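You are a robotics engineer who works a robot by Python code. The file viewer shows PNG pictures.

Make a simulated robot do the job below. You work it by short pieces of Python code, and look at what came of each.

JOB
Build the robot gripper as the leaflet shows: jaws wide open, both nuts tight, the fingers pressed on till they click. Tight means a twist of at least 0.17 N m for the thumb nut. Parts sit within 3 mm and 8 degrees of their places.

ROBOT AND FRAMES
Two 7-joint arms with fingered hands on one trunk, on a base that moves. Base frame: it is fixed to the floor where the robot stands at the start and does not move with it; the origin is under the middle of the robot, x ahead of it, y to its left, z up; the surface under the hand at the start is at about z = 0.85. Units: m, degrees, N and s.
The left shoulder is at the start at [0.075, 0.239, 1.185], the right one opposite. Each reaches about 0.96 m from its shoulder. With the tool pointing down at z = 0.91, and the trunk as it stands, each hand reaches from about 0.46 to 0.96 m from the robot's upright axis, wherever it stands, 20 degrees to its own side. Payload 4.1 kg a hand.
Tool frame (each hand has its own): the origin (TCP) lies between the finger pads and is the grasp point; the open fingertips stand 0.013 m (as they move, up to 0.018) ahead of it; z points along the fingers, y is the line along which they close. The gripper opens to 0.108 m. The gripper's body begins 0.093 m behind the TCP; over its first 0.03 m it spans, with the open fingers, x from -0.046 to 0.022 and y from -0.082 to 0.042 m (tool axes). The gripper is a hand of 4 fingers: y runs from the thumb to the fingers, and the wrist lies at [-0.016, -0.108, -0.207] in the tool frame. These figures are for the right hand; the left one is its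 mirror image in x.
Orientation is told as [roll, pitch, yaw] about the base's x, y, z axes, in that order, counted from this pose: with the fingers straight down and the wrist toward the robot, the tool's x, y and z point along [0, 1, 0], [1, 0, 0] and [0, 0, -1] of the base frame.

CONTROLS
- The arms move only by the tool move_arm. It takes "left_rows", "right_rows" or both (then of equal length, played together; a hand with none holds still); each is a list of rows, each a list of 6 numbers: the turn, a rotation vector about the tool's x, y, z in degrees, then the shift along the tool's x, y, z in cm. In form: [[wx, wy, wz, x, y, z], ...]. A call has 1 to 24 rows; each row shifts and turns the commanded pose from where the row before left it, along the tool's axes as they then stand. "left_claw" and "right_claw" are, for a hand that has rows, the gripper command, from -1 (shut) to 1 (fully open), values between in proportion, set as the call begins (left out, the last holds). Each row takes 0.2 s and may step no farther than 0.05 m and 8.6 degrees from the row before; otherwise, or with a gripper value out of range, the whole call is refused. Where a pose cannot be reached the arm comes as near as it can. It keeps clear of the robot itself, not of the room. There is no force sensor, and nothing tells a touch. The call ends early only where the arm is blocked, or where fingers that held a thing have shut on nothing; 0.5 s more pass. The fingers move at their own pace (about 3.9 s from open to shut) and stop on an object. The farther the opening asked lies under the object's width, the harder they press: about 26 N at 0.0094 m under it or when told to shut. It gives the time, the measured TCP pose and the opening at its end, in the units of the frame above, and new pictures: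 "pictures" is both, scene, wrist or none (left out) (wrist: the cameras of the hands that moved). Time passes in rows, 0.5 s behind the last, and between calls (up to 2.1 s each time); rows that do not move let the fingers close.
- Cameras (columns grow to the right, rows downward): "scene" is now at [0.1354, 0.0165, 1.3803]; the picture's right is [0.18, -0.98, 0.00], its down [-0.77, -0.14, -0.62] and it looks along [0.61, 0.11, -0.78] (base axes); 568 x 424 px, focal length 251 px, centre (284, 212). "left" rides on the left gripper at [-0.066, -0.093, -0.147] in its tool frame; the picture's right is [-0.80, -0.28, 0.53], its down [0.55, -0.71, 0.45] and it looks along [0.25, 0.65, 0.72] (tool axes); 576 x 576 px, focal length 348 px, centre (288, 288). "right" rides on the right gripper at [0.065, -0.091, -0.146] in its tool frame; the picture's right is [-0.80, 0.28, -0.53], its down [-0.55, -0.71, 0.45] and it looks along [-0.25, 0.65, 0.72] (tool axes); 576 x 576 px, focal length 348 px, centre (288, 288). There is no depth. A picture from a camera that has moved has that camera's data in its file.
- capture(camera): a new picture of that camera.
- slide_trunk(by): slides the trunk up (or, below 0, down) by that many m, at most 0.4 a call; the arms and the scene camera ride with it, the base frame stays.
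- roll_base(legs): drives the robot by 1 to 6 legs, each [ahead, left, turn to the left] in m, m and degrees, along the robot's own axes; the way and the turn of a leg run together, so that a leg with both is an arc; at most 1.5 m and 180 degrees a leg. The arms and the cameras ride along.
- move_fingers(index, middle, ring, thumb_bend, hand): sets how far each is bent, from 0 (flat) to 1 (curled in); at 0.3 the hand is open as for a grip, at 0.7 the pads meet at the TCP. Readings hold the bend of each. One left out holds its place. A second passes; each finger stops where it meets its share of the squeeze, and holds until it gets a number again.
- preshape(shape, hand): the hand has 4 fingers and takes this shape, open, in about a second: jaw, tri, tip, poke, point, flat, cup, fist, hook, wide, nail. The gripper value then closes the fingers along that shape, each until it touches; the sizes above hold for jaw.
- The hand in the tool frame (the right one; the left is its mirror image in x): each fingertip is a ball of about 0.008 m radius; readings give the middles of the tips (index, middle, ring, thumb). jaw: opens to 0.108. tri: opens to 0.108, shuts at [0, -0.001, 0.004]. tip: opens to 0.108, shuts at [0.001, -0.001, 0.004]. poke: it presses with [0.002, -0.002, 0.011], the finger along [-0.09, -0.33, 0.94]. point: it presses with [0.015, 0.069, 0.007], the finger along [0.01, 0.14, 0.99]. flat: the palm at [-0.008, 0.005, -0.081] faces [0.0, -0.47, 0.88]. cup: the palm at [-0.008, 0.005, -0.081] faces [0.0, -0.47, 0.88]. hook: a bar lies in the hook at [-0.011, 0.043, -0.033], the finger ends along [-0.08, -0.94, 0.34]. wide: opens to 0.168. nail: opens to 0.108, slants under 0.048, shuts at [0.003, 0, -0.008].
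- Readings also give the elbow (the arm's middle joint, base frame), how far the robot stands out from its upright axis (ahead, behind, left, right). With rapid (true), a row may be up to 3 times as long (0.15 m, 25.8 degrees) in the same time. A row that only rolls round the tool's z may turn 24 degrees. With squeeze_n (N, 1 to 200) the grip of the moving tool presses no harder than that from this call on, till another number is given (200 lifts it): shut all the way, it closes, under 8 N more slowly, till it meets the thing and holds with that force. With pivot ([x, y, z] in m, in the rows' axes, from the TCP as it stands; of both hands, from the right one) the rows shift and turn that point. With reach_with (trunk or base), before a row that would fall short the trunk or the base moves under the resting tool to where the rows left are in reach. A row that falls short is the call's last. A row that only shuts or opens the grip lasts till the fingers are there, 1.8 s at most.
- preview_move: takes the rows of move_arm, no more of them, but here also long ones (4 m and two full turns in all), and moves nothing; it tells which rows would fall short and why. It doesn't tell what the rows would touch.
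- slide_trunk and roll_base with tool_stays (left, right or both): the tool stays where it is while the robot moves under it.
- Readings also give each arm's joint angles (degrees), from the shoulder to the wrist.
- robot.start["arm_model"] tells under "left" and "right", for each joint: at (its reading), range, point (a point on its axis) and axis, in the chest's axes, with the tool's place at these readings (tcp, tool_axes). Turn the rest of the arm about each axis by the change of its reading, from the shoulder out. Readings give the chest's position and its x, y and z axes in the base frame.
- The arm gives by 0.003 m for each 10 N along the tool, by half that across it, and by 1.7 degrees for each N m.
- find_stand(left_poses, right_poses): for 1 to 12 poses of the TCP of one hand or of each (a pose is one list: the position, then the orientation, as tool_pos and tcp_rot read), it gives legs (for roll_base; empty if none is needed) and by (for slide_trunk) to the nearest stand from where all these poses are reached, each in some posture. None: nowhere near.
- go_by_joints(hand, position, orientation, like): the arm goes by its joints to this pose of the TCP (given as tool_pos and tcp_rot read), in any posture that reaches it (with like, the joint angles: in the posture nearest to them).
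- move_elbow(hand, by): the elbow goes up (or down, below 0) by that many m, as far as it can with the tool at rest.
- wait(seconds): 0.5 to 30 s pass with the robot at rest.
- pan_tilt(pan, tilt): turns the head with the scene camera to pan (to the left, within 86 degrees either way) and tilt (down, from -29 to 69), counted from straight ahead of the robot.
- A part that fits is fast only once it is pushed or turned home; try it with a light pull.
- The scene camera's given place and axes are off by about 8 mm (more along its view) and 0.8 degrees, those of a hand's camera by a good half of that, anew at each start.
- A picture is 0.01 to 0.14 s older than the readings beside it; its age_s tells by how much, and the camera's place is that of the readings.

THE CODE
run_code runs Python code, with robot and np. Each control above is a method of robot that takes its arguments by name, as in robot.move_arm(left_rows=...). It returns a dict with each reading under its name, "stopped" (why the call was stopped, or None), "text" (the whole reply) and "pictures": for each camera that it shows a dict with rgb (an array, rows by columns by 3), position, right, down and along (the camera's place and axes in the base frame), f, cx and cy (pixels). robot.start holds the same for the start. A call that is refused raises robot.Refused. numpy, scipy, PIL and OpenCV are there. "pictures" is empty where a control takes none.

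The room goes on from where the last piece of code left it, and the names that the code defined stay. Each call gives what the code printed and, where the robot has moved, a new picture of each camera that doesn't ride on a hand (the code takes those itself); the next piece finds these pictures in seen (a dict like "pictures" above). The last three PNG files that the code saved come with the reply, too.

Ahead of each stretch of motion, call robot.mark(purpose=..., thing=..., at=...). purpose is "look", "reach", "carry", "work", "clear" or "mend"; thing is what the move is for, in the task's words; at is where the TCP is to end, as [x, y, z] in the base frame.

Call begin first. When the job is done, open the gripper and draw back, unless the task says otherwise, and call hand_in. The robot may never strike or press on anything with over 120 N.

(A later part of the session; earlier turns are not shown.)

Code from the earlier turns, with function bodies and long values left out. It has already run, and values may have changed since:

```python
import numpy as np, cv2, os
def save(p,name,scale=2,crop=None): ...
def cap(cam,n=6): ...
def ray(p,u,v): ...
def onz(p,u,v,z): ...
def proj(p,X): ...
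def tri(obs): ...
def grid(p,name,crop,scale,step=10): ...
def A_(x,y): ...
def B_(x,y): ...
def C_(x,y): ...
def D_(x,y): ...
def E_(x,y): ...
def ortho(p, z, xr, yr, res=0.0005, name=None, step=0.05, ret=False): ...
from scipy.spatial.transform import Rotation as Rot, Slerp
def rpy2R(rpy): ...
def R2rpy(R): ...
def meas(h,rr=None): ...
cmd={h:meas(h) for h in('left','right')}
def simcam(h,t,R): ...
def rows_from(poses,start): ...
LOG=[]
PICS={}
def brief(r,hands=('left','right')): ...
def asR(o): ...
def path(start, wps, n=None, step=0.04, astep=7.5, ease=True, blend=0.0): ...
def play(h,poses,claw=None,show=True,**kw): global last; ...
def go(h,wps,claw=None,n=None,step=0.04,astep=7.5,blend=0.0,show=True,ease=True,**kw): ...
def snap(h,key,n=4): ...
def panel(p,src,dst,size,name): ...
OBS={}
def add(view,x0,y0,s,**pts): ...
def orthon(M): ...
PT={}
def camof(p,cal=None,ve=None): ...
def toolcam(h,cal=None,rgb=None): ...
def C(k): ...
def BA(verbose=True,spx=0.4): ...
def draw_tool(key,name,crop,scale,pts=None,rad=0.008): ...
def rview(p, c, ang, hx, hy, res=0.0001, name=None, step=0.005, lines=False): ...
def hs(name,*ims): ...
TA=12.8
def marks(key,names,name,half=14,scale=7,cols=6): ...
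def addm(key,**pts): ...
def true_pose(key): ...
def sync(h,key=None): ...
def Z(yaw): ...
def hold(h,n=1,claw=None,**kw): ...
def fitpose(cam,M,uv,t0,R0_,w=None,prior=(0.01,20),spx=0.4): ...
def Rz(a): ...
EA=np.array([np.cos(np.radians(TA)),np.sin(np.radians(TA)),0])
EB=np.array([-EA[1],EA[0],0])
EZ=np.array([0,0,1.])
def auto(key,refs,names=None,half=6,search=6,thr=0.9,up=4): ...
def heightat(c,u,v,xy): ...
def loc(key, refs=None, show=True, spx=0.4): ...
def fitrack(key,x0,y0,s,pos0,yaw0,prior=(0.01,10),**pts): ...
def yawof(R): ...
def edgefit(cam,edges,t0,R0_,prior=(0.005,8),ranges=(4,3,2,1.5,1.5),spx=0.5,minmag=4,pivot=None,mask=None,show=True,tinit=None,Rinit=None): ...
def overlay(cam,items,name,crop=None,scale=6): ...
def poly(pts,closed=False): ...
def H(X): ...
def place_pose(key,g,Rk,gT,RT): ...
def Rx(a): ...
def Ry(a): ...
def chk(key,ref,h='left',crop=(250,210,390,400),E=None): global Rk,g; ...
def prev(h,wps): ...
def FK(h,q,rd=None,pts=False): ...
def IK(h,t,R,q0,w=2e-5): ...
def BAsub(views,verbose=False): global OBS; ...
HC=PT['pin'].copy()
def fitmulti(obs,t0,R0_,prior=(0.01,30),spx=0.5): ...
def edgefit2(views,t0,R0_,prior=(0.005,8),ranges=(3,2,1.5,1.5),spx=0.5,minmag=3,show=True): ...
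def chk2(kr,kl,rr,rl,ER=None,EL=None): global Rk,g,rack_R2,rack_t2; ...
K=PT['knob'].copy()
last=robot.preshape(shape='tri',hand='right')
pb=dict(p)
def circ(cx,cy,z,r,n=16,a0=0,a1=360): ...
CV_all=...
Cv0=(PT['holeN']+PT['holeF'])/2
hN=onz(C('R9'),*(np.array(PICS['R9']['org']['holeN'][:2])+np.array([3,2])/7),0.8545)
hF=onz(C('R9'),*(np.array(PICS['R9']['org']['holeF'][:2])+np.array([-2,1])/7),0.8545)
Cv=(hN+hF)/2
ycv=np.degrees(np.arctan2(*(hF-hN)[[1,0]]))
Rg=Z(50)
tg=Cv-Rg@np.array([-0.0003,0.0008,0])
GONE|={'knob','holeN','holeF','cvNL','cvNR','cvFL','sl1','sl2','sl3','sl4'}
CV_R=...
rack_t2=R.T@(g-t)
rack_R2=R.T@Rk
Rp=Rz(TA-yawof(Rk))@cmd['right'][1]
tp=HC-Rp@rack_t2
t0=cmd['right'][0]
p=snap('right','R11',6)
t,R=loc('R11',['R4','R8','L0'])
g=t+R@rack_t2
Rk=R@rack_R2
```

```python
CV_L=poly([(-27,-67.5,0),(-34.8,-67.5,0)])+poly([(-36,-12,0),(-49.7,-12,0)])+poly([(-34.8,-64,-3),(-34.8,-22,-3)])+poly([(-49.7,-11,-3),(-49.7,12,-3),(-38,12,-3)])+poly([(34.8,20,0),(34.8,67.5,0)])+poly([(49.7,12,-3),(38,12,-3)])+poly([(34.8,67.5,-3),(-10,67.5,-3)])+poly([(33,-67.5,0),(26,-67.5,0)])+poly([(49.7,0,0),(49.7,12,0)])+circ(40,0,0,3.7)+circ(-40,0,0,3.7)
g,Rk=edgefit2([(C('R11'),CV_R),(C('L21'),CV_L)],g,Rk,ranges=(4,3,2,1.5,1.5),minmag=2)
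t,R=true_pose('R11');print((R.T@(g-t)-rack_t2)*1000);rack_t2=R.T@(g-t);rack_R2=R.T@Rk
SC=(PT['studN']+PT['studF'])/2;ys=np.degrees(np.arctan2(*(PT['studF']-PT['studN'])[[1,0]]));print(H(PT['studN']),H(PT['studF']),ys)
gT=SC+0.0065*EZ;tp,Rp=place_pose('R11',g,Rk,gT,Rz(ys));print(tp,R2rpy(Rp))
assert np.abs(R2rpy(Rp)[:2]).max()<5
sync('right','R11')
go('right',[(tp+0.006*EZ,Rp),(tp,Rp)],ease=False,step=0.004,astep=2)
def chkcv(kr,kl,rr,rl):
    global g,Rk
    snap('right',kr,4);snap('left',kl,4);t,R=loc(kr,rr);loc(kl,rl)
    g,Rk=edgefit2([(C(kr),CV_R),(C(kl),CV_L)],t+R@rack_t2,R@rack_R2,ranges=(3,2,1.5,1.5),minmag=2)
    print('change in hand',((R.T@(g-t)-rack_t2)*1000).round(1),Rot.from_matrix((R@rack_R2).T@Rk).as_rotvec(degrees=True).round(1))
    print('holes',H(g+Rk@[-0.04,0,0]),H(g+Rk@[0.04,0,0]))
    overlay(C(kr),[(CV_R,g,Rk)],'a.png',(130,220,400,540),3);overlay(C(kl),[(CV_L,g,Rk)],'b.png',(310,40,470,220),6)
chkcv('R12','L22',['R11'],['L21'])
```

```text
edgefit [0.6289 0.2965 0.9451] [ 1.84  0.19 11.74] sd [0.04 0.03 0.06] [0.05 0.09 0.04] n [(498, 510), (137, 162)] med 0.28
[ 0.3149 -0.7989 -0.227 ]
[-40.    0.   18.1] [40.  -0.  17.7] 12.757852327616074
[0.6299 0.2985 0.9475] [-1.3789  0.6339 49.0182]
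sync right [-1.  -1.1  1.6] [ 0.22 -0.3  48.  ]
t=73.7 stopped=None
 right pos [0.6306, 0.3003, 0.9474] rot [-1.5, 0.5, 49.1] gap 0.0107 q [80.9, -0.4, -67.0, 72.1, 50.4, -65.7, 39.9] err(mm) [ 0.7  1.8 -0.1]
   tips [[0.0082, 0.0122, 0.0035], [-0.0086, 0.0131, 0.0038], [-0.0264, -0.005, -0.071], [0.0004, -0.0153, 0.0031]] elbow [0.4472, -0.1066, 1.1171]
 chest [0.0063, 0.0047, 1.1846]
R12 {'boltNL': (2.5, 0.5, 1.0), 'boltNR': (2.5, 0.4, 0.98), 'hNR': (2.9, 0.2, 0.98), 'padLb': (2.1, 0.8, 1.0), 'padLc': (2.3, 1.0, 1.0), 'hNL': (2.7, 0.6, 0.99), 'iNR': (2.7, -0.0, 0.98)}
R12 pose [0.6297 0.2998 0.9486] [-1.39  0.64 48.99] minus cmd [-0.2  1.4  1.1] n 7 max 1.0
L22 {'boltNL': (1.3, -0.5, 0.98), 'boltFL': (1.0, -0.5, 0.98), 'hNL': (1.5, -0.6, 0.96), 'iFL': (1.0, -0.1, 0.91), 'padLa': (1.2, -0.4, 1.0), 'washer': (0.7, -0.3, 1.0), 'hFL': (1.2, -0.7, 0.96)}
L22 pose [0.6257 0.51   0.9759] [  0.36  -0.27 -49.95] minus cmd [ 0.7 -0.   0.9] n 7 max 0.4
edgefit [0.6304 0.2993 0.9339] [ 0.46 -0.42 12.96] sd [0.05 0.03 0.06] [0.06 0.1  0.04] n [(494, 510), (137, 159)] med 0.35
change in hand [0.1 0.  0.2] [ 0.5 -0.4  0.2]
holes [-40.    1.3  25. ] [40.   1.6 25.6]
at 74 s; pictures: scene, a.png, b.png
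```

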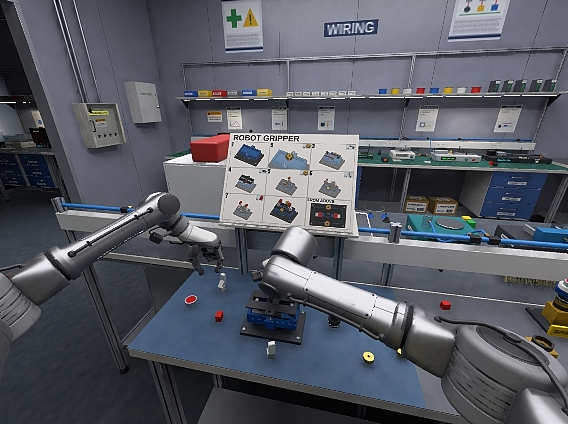

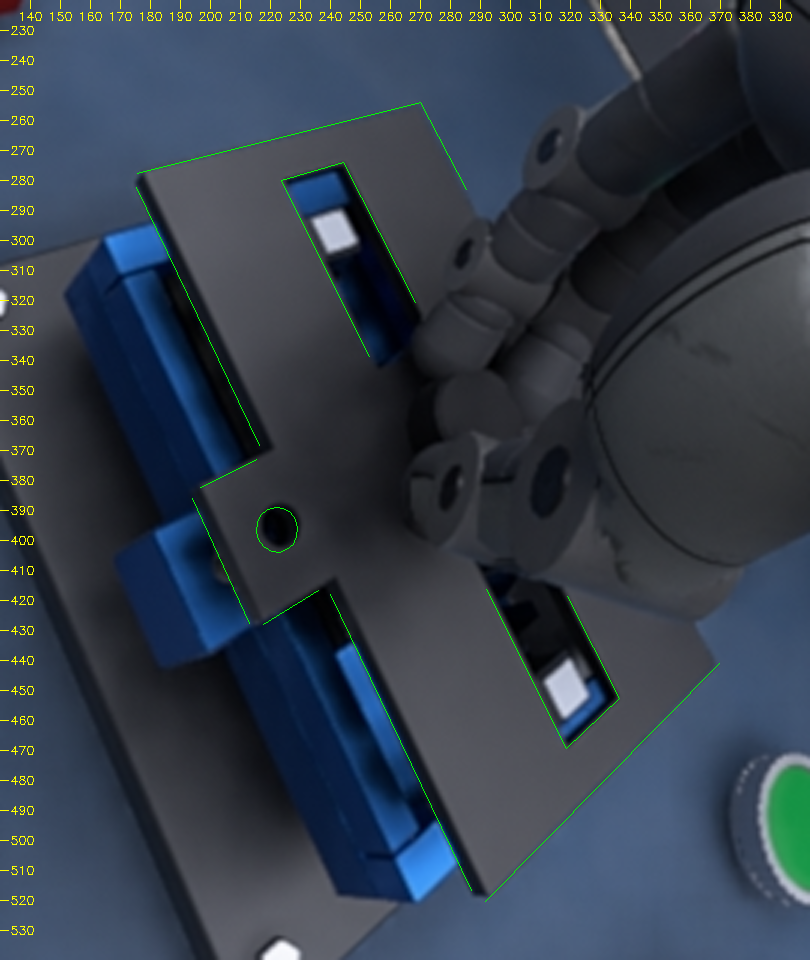

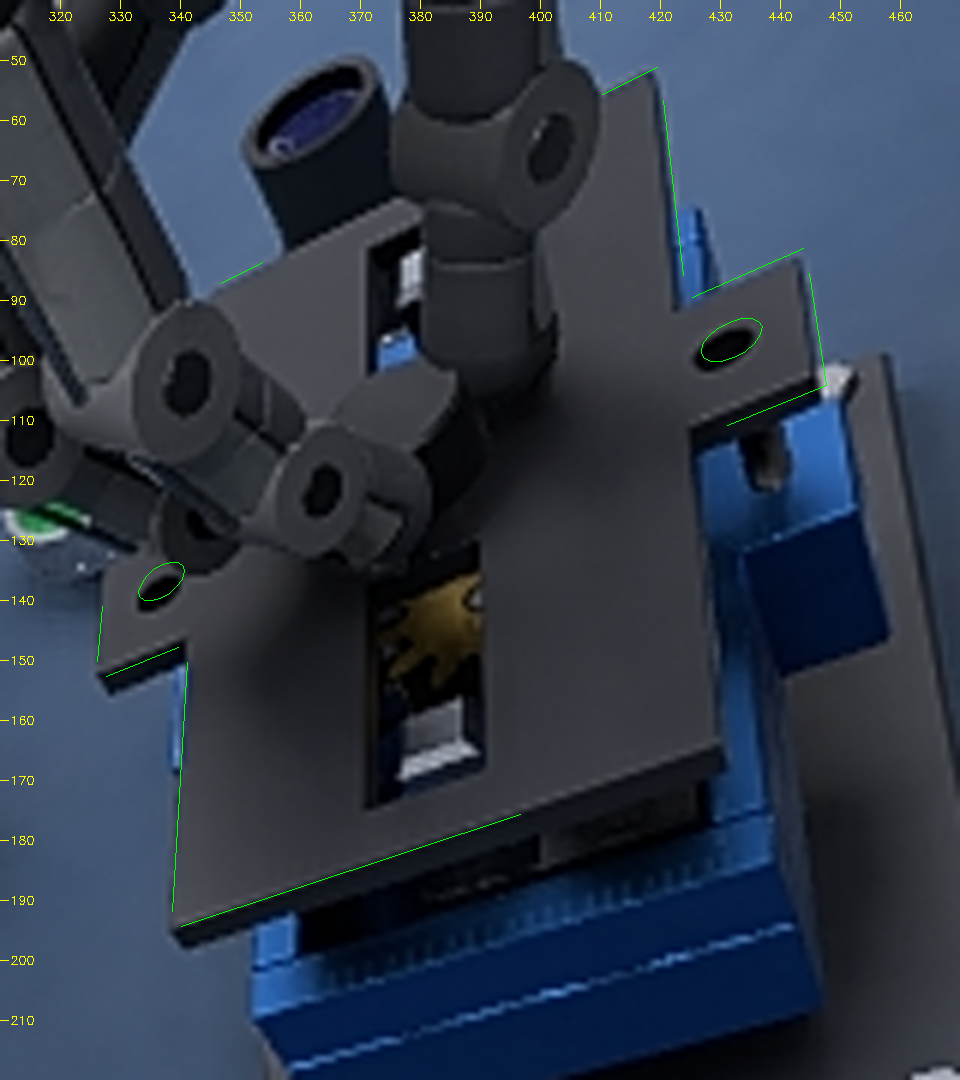

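```python
def scl(E,s,zs=1): return [(np.array(a)*[s,s,zs],np.array(b)*[s,s,zs]) for a,b in E]
for s in (1.0,1.004,1.008,1.012):
    g2,Rk2=edgefit2([(C('R12'),scl(CV_R,s,1.1)),(C('L22'),scl(CV_L,s,4/3)*3)],g+(s-1)*(g-C('R12')['position']),Rk,ranges=(3,2,1.5,1.5),minmag=2)
    print(s,'holes',H(g2+Rk2@[-0.04,0,0]),H(g2+Rk2@[0.04,0,0]))
X,e=tri([(C('R12'),130+277/3,220+530/3),(C('L22'),310+731/6,40+343/6)]);print(H(X),e)
X,e=tri([(C('R12'),130+420/3,220+101/3),(C('L22'),310+171/6,40+922/6)]);print(H(X),e)
X,e=tri([(C('R12'),130+335/3,220+232/3),(C('L20'),330+417/8,60+806/8)]);print('post L',H(X),e)
```

```text
edgefit [0.6309 0.2989 0.9337] [ 1.22 -1.26 13.32] sd [0.03 0.03 0.05] [0.04 0.07 0.03] n [(443, 511), (429, 474)] med 0.29
1.0 holes [-39.5   0.6  24.1] [40.5  1.4 25.9]
edgefit [0.6313 0.2997 0.9326] [-0.5   0.28 12.51] sd [0.03 0.03 0.04] [0.04 0.06 0.04] n [(483, 511), (474, 474)] med 0.29
1.004 holes [-39.    1.9  24.2] [41.   1.5 23.8]
edgefit [0.6314 0.2997 0.9325] [-0.26  0.32 12.64] sd [0.03 0.03 0.04] [0.04 0.05 0.03] n [(489, 511), (471, 474)] med 0.28
1.008 holes [-38.9   1.8  24.1] [41.1  1.6 23.7]
edgefit [0.6315 0.2997 0.9324] [ 0.    0.46 12.72] sd [0.03 0.03 0.04] [0.04 0.05 0.03] n [(491, 511), (474, 477)] med 0.2
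1.012 holes [-38.8   1.7  24. ] [41.2  1.6 23.4]
[-39.8   1.3  24.5] [array([ 0., -0.]), array([0., 0.])]
[35.4 69.7 25.3] [array([-0.4,  0.1]), array([-0.3, -0.1])]
post L [ 0.5 47.7 22.2] [array([ 0.3, -0.1]), array([0.2, 0.1])]
at 74 s; pictures: none, as the robot has not moved
```

```python
t,R=cmd['right'];t1=t-0.0015*EB-0.0004*EA-0.001*EZ
play('right',[(t1,R),(t1-0.001*EZ,R),(t1-0.0035*EZ,R),(t1-0.006*EZ,R)])
CV_R=scl(CV_R,1.006,1.1);CV_L=scl(CV_L,1.006,4/3)
chkcv('R13','L23',['R12'],['L22'])
```

```text
t=75.0 stopped=None
 right pos [0.6303, 0.2997, 0.9401] rot [-1.5, 0.6, 49.1] gap 0.0103 q [80.2, -0.5, -67.4, 72.0, 49.9, -65.2, 39.9] err(mm) [ 0.5  2.8 -0.4]
   tips [[0.0082, 0.0122, 0.0035], [-0.0086, 0.0131, 0.0038], [-0.0264, -0.005, -0.071], [0.0004, -0.0153, 0.0031]] elbow [0.4436, -0.111, 1.1147]
 chest [0.0062, 0.0046, 1.1846]
R13 {'boltNL': (-0.2, 1.3, 0.99), 'boltNR': (-0.4, 1.5, 0.97), 'hNR': (-0.6, 1.6, 0.99), 'padLb': (0.0, 1.3, 1.0), 'padLc': (0.2, 1.4, 1.0), 'hNL': (-0.4, 1.3, 0.98)}
R13 pose [0.6292 0.2983 0.9408] [-1.49  0.61 48.93] minus cmd [-0.6  1.4  0.3] n 6 max 0.9
L23 {'boltNL': (1.4, -0.5, 0.99), 'boltFL': (1.1, -0.4, 0.99), 'padLa': (1.3, -0.4, 1.0), 'washer': (0.9, -0.6, 1.0)}
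L23 pose [0.6255 0.5099 0.976 ] [  0.38  -0.26 -49.95] minus cmd [ 0.5 -0.1  1. ] n 4 max 0.4
edgefit [0.6306 0.2981 0.9252] [-0.37 -0.07 12.67] sd [0.04 0.03 0.06] [0.06 0.08 0.04] n [(504, 514), (148, 157)] med 0.36
change in hand [-0.2  0.8  1.2] [-0.3  0.  -0. ]
holes [-40.    0.3  16.5] [40.   0.2 16.6]
at 75 s; pictures: scene, a.png, b.png
```

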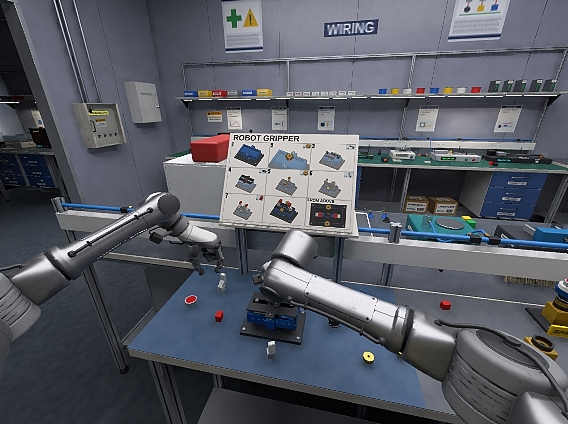

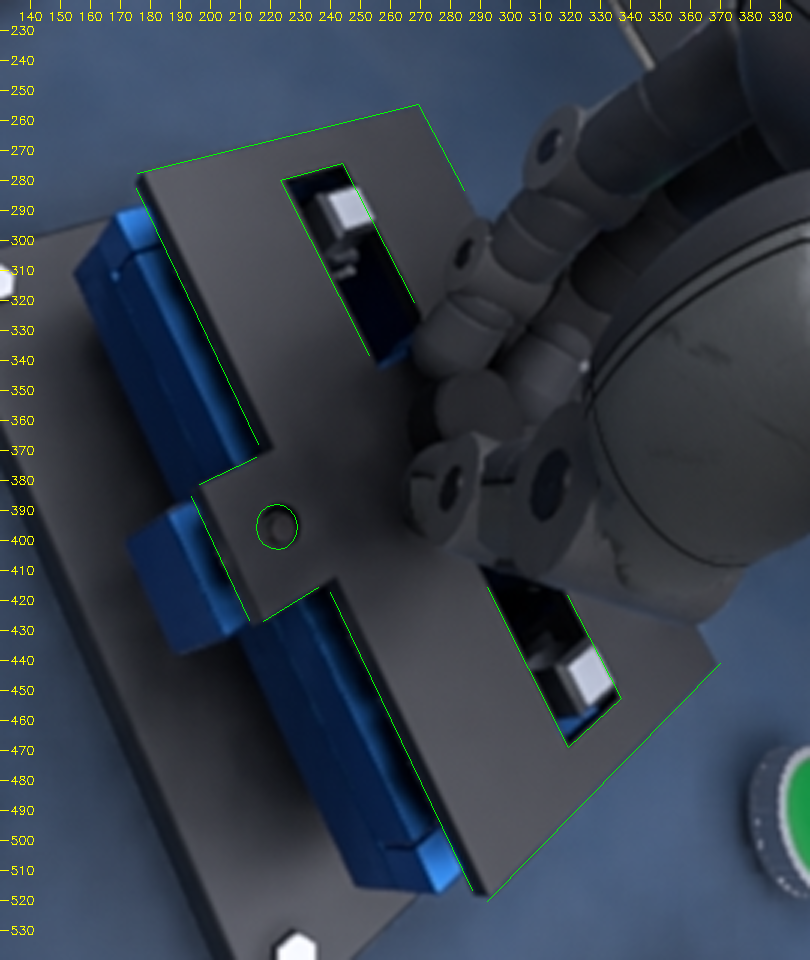

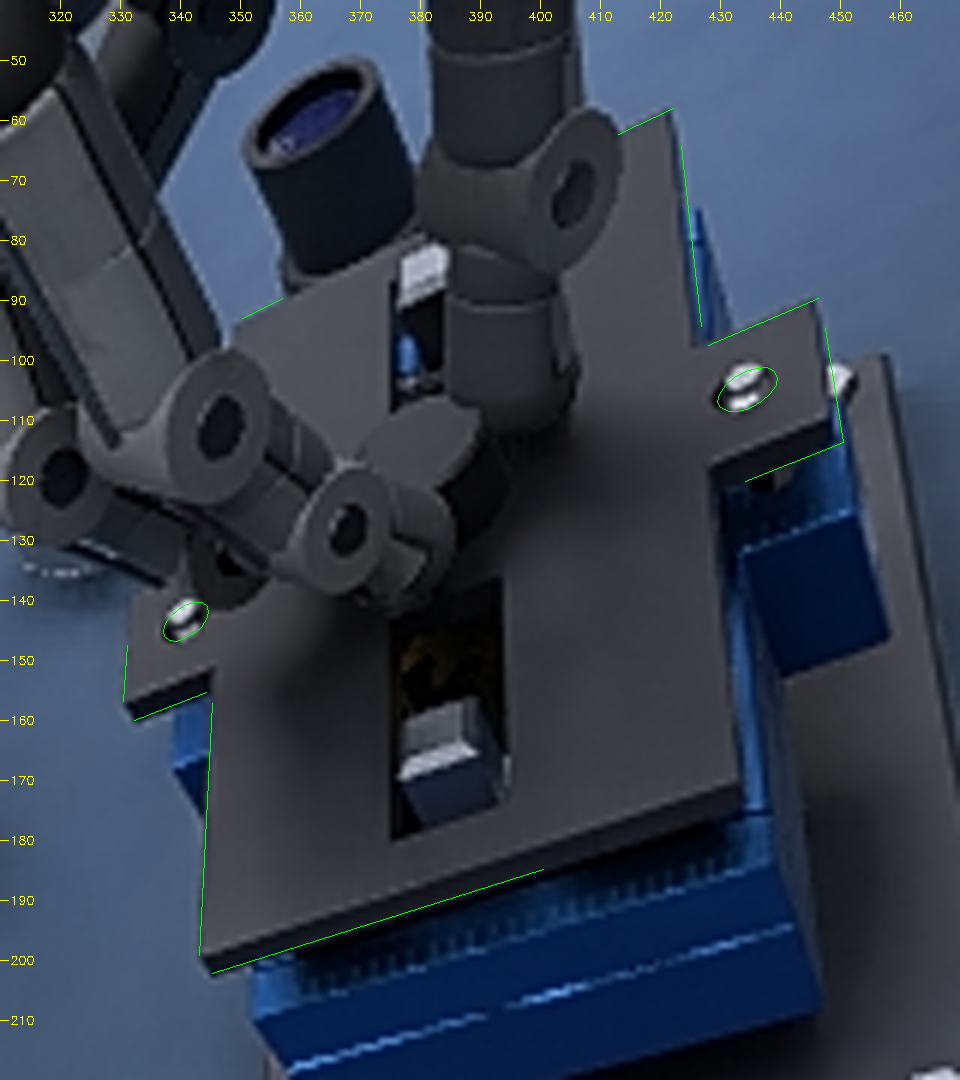

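```python
t,R=true_pose('R13');rack_t2=R.T@(g-t);rack_R2=R.T@Rk
t,R=cmd['right']
go('right',[(t-0.013*EZ-0.0002*EB,R)],step=0.0035)
chkcv('R14','L24',['R13','R11'],['L23','L17'])
```

```text
t=76.5 stopped=None
 right pos [0.6311, 0.2985, 0.9288] rot [-1.5, 0.5, 49.1] gap 0.0110 q [79.3, -0.9, -68.0, 71.2, 49.2, -64.3, 39.7] err(mm) [1.2 1.8 1.3]
   tips [[0.0097, 0.0119, 0.0032], [-0.0086, 0.0131, 0.0038], [-0.0264, -0.005, -0.071], [0.0004, -0.0153, 0.0031]] elbow [0.4432, -0.1139, 1.1056]
 chest [0.0039, 0.0025, 1.1849]
R14 {'boltNL': (-0.4, 0.3, 0.99), 'boltNR': (-0.2, 0.8, 0.99), 'padLb': (-0.1, 0.2, 1.0), 'padLc': (-0.2, 0.1, 1.0)}
R14 pose [0.6295 0.2986 0.9299] [-1.49  0.54 48.96] minus cmd [-0.4  1.9  2.4] n 4 max 0.6
L24 {'boltNL': (1.1, -0.2, 0.97), 'boltFL': (1.0, -0.2, 0.98), 'padLa': (1.0, -0.1, 1.0), 'washer': (1.1, -0.2, 0.99)}
L24 pose [0.6251 0.5097 0.9762] [  0.38  -0.28 -49.95] minus cmd [ 0.1 -0.3  1.2] n 4 max 0.7
edgefit [0.6311 0.2983 0.9146] [-0.08 -0.1  12.56] sd [0.04 0.03 0.06] [0.05 0.08 0.03] n [(495, 510), (131, 157)] med 0.19
change in hand [-0.2  0.  -0.3] [ 0.2  0.  -0.1]
holes [-39.5   0.5   5.9] [40.5  0.2  6. ]
at 77 s; pictures: scene, a.png, b.png
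```

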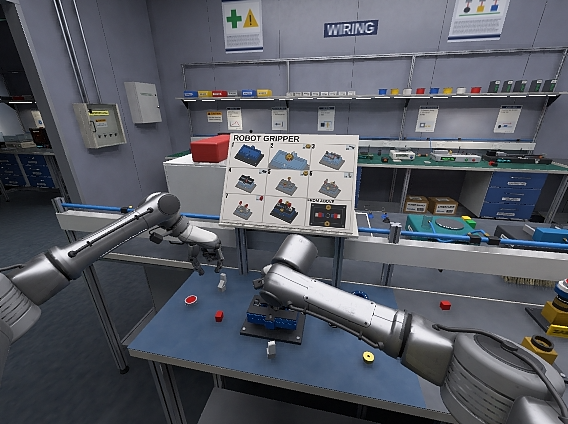

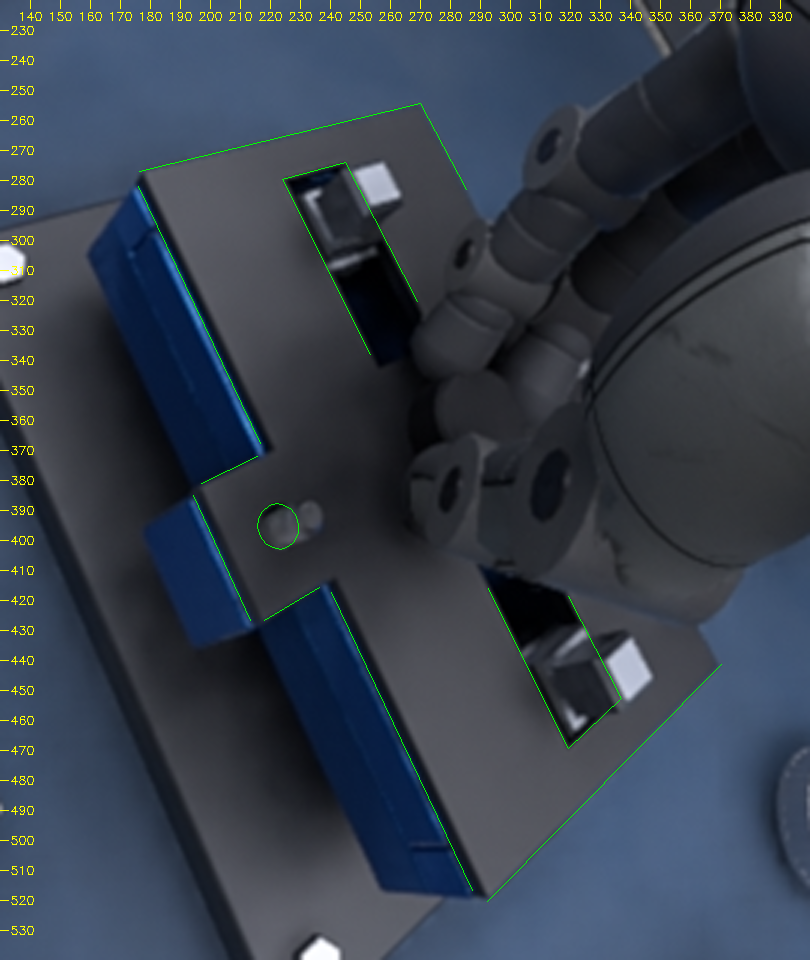

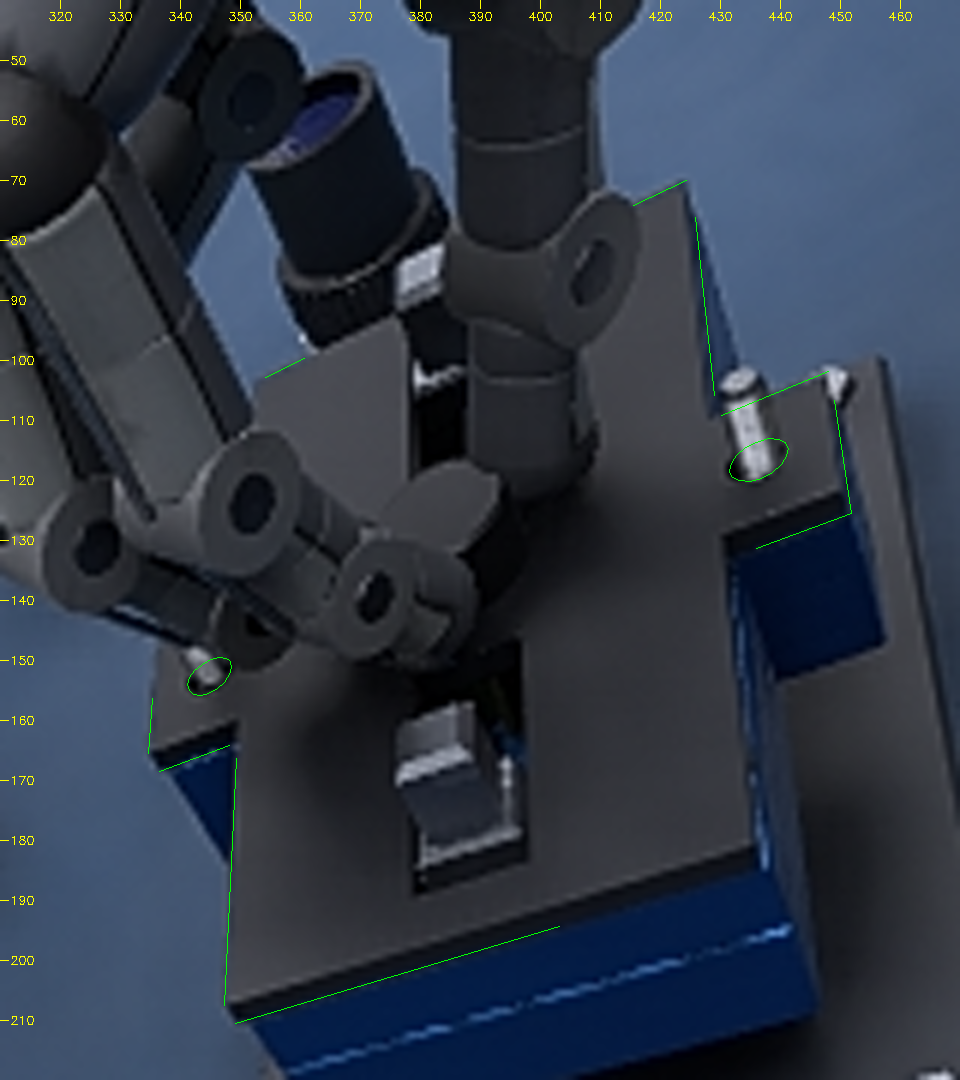

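```python
def prev1(h,wps):
    r=robot.preview_move(**{h+'_rows':rows_from([(np.array(t,float),asR(o)) for t,o in wps],cmd[h])});print(r['text'].split('\n')[0])
for nm in('studN','studF'):
    S=PT[nm]+0.006*EZ
    qq=np.array([45,55,-40,105,50,-70,40.])
    for y in (100,80,60,40,20,0,-30,-60,-90,-110,-130):
        q1,e=IK('left',S,Z(y),qq,w=1e-5);print(nm,y,q1.round(0),round(e,4))
for nm in('nut1','nut2'):
    for y in(30,0,-30):
        q1,e=IK('left',PT[nm],Z(y),qq,w=1e-5);print(nm,y,q1.round(0),round(e,4))
print(last['text'])
u,v=proj(C('L12'),PT['nut1']).astype(int);grid(PICS['L12'],'a.png',(u-30,v-25,u+40,v+40),12,5)
u,v=proj(C('L4'),PT['nut1']).astype(int);grid(PICS['L4'],'b.png',(u-30,max(0,v-25),u+40,v+40),12,5)
```

```text
studN 100 [  79.   56.  -83.  112.   82. -113.  170.] 0.0048
studN 80 [  73.   59.  -79.  119.   68. -113.  154.] 0.0
studN 60 [  61.   60.  -67.  125.   51. -113.  131.] 0.0
studN 40 [  42.   53.  -45.  127.   32. -113.   99.] 0.0
studN 20 [  36.   55.  -38.  129.   32. -101.   78.] 0.0
studN 0 [ 34.  62. -37. 129.  39. -84.  61.] 0.0
studN -30 [ 34.  69. -36. 125.  60. -64.  28.] 0.0
studN -60 [ 35.  64. -27. 115.  85. -69. -14.] 0.0
studN -90 [ 39.  55. -20. 103.  98. -90. -47.] 0.0
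studN -110 [  44.   50.  -20.   95.  102. -103.  -64.] 0.0
studN -130 [  49.   48.  -25.   89.  105. -113.  -80.] 0.0
studF 100 [  78.   50.  -81.   94.   75. -113.  158.] 0.0
studF 80 [  69.   52.  -72.  102.   59. -113.  139.] 0.0
studF 60 [  55.   50.  -55.  107.   40. -113.  113.] 0.0
studF 40 [  44.   46.  -40.  110.   28. -107.   86.] 0.0
studF 20 [ 42.  53. -40. 113.  33. -93.  71.] 0.0
studF 0 [ 41.  58. -39. 114.  42. -78.  53.] 0.0
studF -30 [ 42.  62. -37. 109.  64. -64.  18.] 0.0
studF -60 [ 43.  56. -27.  97.  85. -74. -24.] 0.0
studF -90 [ 49.  48. -22.  82.  94. -95. -57.] 0.0
studF -110 [  54.   44.  -23.   72.   96. -107.  -76.] 0.0
studF -130 [  62.   44.  -36.   63.  102. -113.  -96.] 0.0
nut1 30 [  54.   22.  -63.  105.   22. -113.  102.] 0.0
nut1 0 [ 47.  27. -56. 111.  20. -96.  72.] 0.0
nut1 -30 [ 48.  35. -55. 113.  34. -76.  46.] 0.0
nut2 30 [  58.    9.  -58.   85.   17. -108.   96.] 0.0
nut2 0 [ 55.  17. -59.  95.  21. -91.  72.] 0.0
nut2 -30 [ 55.  24. -58.  98.  35. -73.  45.] 0.0
time_s: 76.5
left_tool_pos: [0.6237, 0.5099, 0.976]
left_tcp_rot: [0.3, -0.2, -50.1]
left_finger_gap: 0.0293
left_shape: tip
left_bend: [0.59, 0.93, 0.95, 0.59]
left_fingertips: [[0.0007, 0.0221, 0.0041], [0.0096, -0.0039, -0.0503], [0.0267, -0.0081, -0.06], [0.0008, -0.0227, 0.0026]]
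left_joint angles: [33.5, 75.6, -17.6, 89.6, 101.2, -73.7, -36.3]
left_elbow: [0.2213, 0.5929, 1.1333]
right_tool_pos: [0.6311, 0.2985, 0.9288]
right_tcp_rot: [-1.5, 0.5, 49.1]
right_finger_gap: 0.011
right_shape: tri
right_bend: [0.67, 0.66, 1.0, 0.65]
right_fingertips: [[0.0097, 0.0119, 0.0032], [-0.0086, 0.0131, 0.0038], [-0.0264, -0.005, -0.071], [0.0004, -0.0153, 0.0031]]
right_joint angles: [79.3, -0.9, -68.0, 71.2, 49.2, -64.3, 39.7]
right_elbow: [0.4432, -0.1139, 1.1056]
right joints allow a turn about the tool's z of: [50.0, -50.0]
trunk travel left (down, up): [-0.691, 0.249]
robot x, y, heading: [-0.0016, 0.0006, 0.2]
stands out: [0.689, 0.289, 0.665, 0.315]
chest position: [0.0039, 0.0025, 1.1849]
chest axes: [[1.0, 0.0, -0.0036], [0.0, 1.0, -0.0028], [0.0036, 0.0028, 1.0]]
head pan, tilt: [24.9, 22.0]
at 77 s; pictures: a.png, b.png
```

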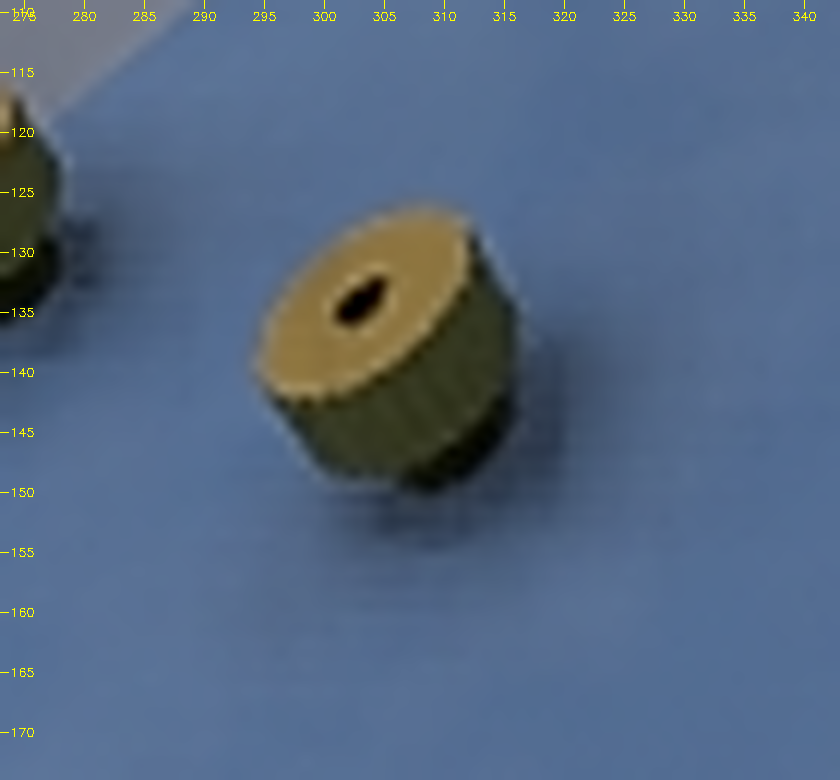

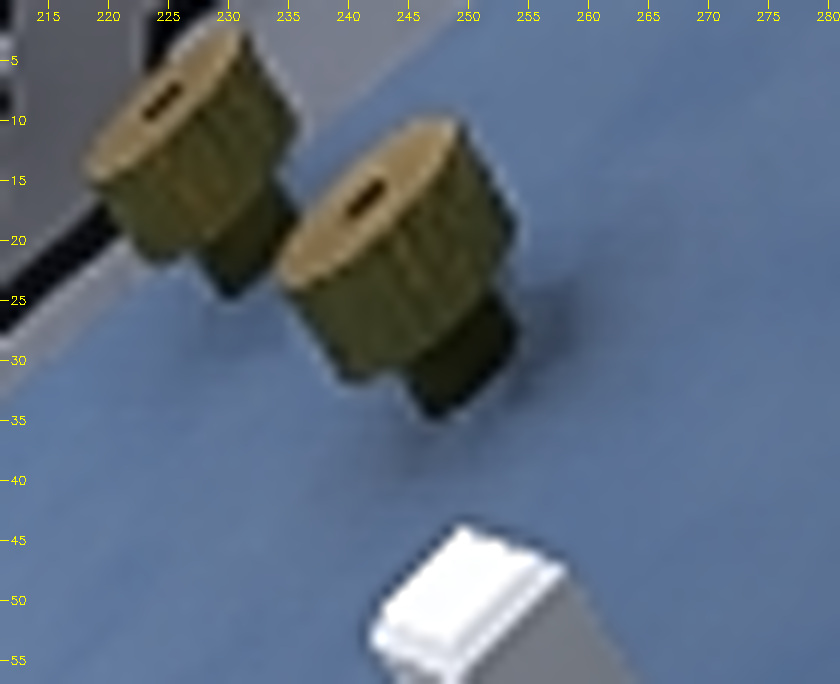

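```python
def both(wl,wr,cl=None,cr=None,step=0.04,blend=1.0,**kw):
    global last
    n=max(len(path(cmd['left'],wl,step=step)),len(path(cmd['right'],wr,step=step)));assert n<=24
    pl=path(cmd['left'],wl,n,step=step,blend=blend);pr=path(cmd['right'],wr,n,step=step,blend=blend)
    a=dict(left_rows=rows_from(pl,cmd['left']),right_rows=rows_from(pr,cmd['right']))
    if cl is not None:a['left_claw']=cl
    if cr is not None:a['right_claw']=cr
    last=robot.move_arm(**a,**kw);LOG.append(last);cmd['left']=pl[-1];cmd['right']=pr[-1];brief(last)
    if last['stopped']: print(last['text'])
t,R=cmd['right']
robot.mark(purpose='clear',thing='cover',at=[0.64,0.25,0.975])
play('right',[(t+0.002*EZ,R)]*2,claw=-0.45)
go('right',[(t+0.04*EZ,R),((0.64,0.25,0.978),Z(49))],step=0.02,blend=0.6)
snap('left','L25',4);loc('L25',['L24','L17'])
N1=PT['nut1'].copy()
robot.mark(purpose='reach',thing='first thumb nut',at=[float(N1[0]),float(N1[1]),0.868])
last=robot.preshape(shape='tri',hand='left')
both([((0.62,0.15,0.975),Z(-15)),((N1[0],N1[1]+0.015,0.94),Z(0)),((N1[0],N1[1],0.90),Z(0))],[((0.69,0.0,0.99),Z(42)),((0.77,-0.25,1.0),Z(30))],cl=-0.2,cr=-0.3)
p=snap('left','L26',6);loc('L26',['L5','R0','R1'])
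save(p,'a.png',2);marks('L26',[k for k in PT if k not in GONE],'b.png');grid(PICS['L25'],'c.png',(310,40,470,240),6)
```

```text
t=77.4 stopped=None
 right pos [0.631, 0.2981, 0.929] rot [-1.5, 0.6, 49.1] gap 0.0166 q [79.3, -0.8, -68.0, 71.5, 49.1, -64.5, 39.8] err(mm) [ 1.1  1.4 -0.5]
   tips [[0.0097, 0.0158, 0.0044], [-0.009, 0.0163, 0.0035], [-0.0264, -0.005, -0.071], [-0.001, -0.0178, 0.0031]] elbow [0.4417, -0.1098, 1.1027]
 chest [0.0044, 0.0028, 1.1848]
t=79.3 stopped=None
 right pos [0.6398, 0.2521, 0.9789] rot [-0.5, -0.1, 49.0] gap 0.0310 q [79.3, 6.8, -63.3, 81.1, 51.8, -69.1, 38.9] err(mm) [-0.2  2.1  0.9]
   tips [[0.0088, 0.0217, 0.0036], [-0.0087, 0.0238, 0.0043], [-0.0264, -0.0077, -0.0597], [-0.0011, -0.0234, 0.0027]] elbow [0.4607, -0.1589, 1.1189]
 chest [0.0041, 0.0036, 1.1847]
L25 {'boltNL': (1.3, -0.2, 0.97), 'boltFL': (1.0, -0.1, 0.98), 'padLa': (1.2, -0.1, 1.0), 'washer': (0.6, -0.1, 0.99), 'green': (1.2, -0.2, 0.98), 'ring': (1.0, -0.1, 0.99), 'studF': (1.1, -0.2, 0.95)}
L25 pose [0.6254 0.5101 0.9761] [  0.35  -0.32 -49.91] minus cmd [0.4 0.1 1.1] n 7 max 0.5
t=84.2 stopped=None
 left pos [0.622, 0.038, 0.9004] rot [0.3, -0.1, -0.1] gap 0.0438 q [51.6, 29.3, -57.2, 115.0, 24.9, -98.8, 75.3] err(mm) [ 0.3 -0.1  0.4]
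   tips [[-0.0083, 0.0289, 0.0032], [0.0092, 0.0293, 0.0039], [0.0267, -0.0081, -0.06], [0.0028, -0.0301, 0.0041]] elbow [0.3975, 0.3556, 0.9979]
 right pos [0.7686, -0.2465, 1.0005] rot [-0.2, 0.0, 29.9] gap 0.0375 q [63.5, 54.6, -48.7, 91.1, 70.4, -65.5, 16.5] err(mm) [-1.4  3.5  0.5]
   tips [[0.0089, 0.0259, 0.0038], [-0.0083, 0.0264, 0.0037], [-0.0264, -0.0077, -0.0597], [-0.0014, -0.0273, 0.0027]] elbow [0.3832, -0.4788, 1.1423]
 chest [0.0052, -0.0003, 1.184]
L26 {'nut1': (0.4, -0.0, 0.95), 'nut2': (-0.3, 0.7, 0.95), 'padR': (-1.7, 1.5, 0.98)}
dropped ['padR']
L26 pose [0.6229 0.037  0.9   ] [ 0.09 -0.08 -0.08] minus cmd [ 1.2 -1.1  0. ] n 2 max 0.8
at 84 s; pictures: scene, a.png, b.png, c.png
```

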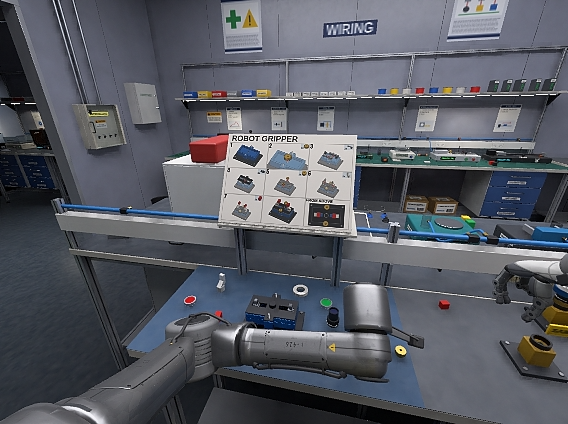

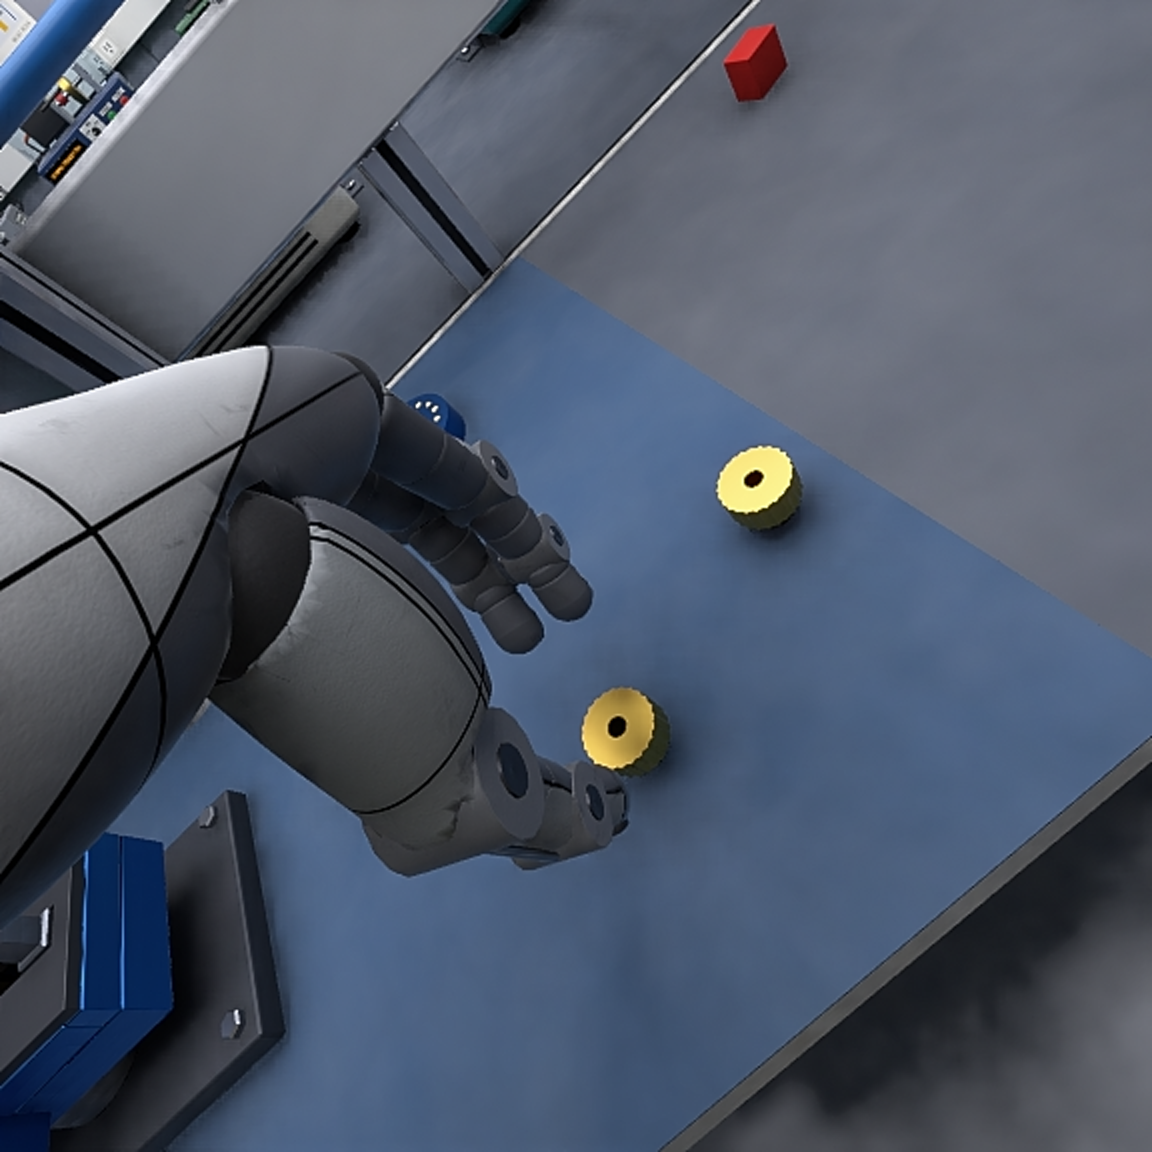

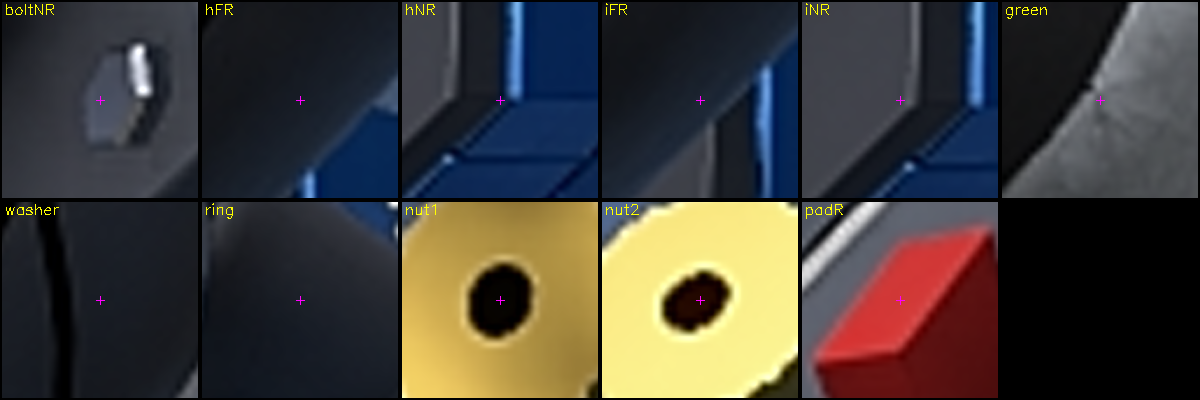

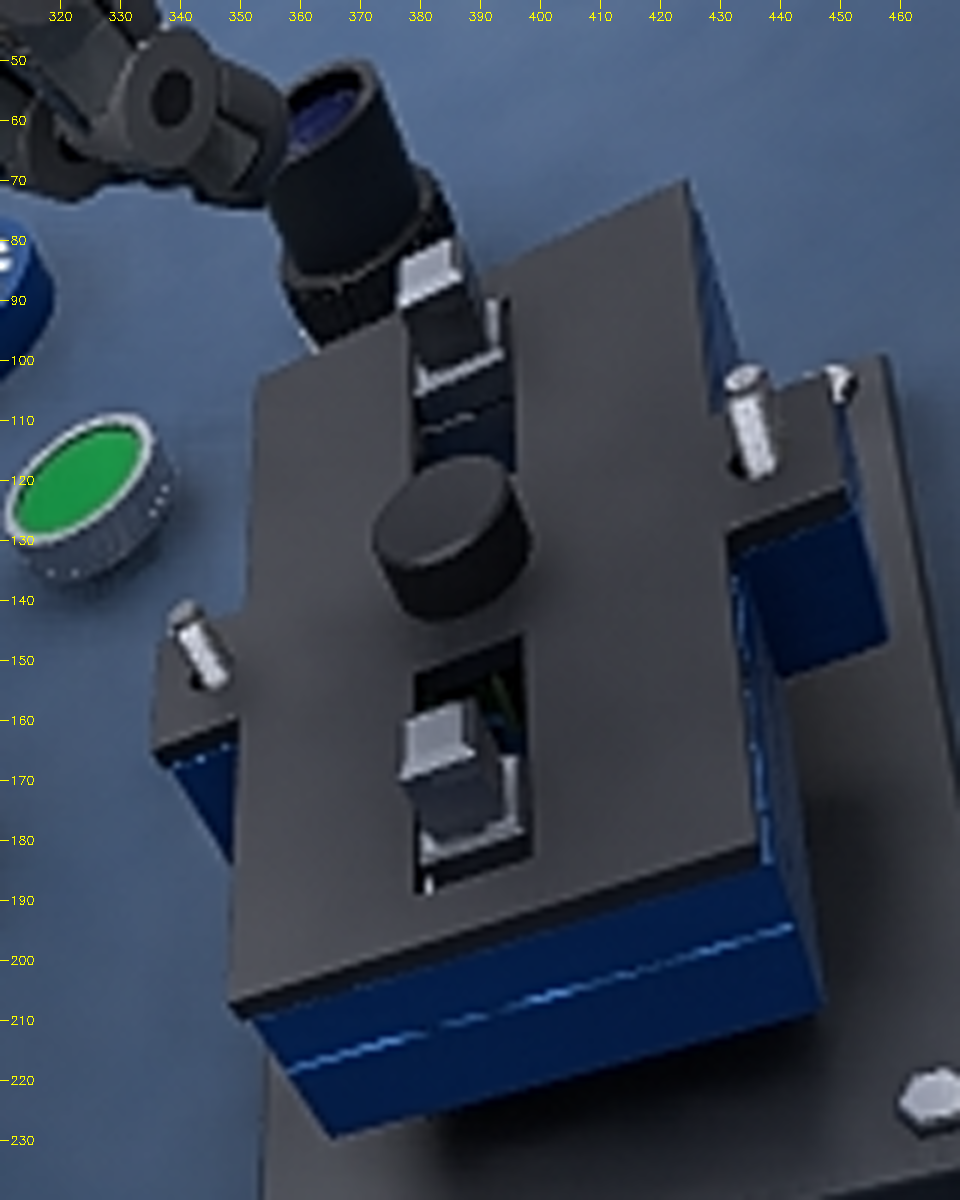

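```python
addm('L26',boltNR=(110,99),nut1=(501,300),nut2=(696,301),padR=(903,296));loc('L26')
N1=onz(C('L26'),*OBS['L26']['nut1'],0.8684);print(N1)
hs('b.png',rview(C('L26'),N1,0,0.025,0.025))
sync('left','L26')
Rg=Z(0);tg=N1-Rg@np.array([0.0005,0.0003,0]);tg[2]=0.8672
go('left',[(tg+[0,0,0.012],Rg),(tg,Rg)],step=0.015,claw=-0.35)
hold('left',1,claw=-1,squeeze_n=10)
p=snap('left','L27',6);GONE|={'nut1','pin'};loc('L27',['L26'])
draw_tool('L27','a.png',(230,280,350,410),8)
```

```text
L26 pose [0.6229 0.0371 0.9001] [ 0.16 -0.06 -0.05] minus cmd [ 1.2 -1.   0.1] n 4 max 0.9
[0.6218 0.0381 0.8684]
sync left [ 1.2 -1.   0.1] [ 0.16 -0.06 -0.05]
t=85.5 stopped=None
 left pos [0.6229, 0.039, 0.8676] rot [0.3, -0.1, -0.1] gap 0.0349 q [49.4, 29.5, -59.8, 113.3, 22.1, -95.2, 76.0] err(mm) [1.4 1.4 0.4]
   tips [[-0.01, 0.0252, 0.0039], [0.0086, 0.0253, 0.0043], [0.0271, -0.0071, -0.0598], [0.002, -0.0244, 0.0027]] elbow [0.3871, 0.3576, 0.9854]
 chest [0.0065, -0.0008, 1.1845]
t=87.2 stopped=None
 left pos [0.6229, 0.0391, 0.8681] rot [0.3, -0.1, -0.1] gap 0.0186 q [49.5, 29.5, -59.8, 113.3, 22.2, -95.2, 76.0] err(mm) [1.4 1.5 0.9]
   tips [[-0.0085, 0.0157, 0.0038], [0.0091, 0.0149, 0.0045], [0.0266, -0.0074, -0.0634], [0.001, -0.0182, 0.0031]] elbow [0.3854, 0.3586, 0.9829]
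 chest [0.0064, -0.0007, 1.1845]
L27 {'nut2': (-0.6, 0.0, 0.98), 'boltNR': (0.8, -1.2, 0.96)}
L27 pose [0.6219 0.0383 0.8679] [ 0.16 -0.11 -0.14] minus cmd [0.5 0.6 0.7] n 2 max 0.9
at 87 s; pictures: scene, b.png, a.png
```

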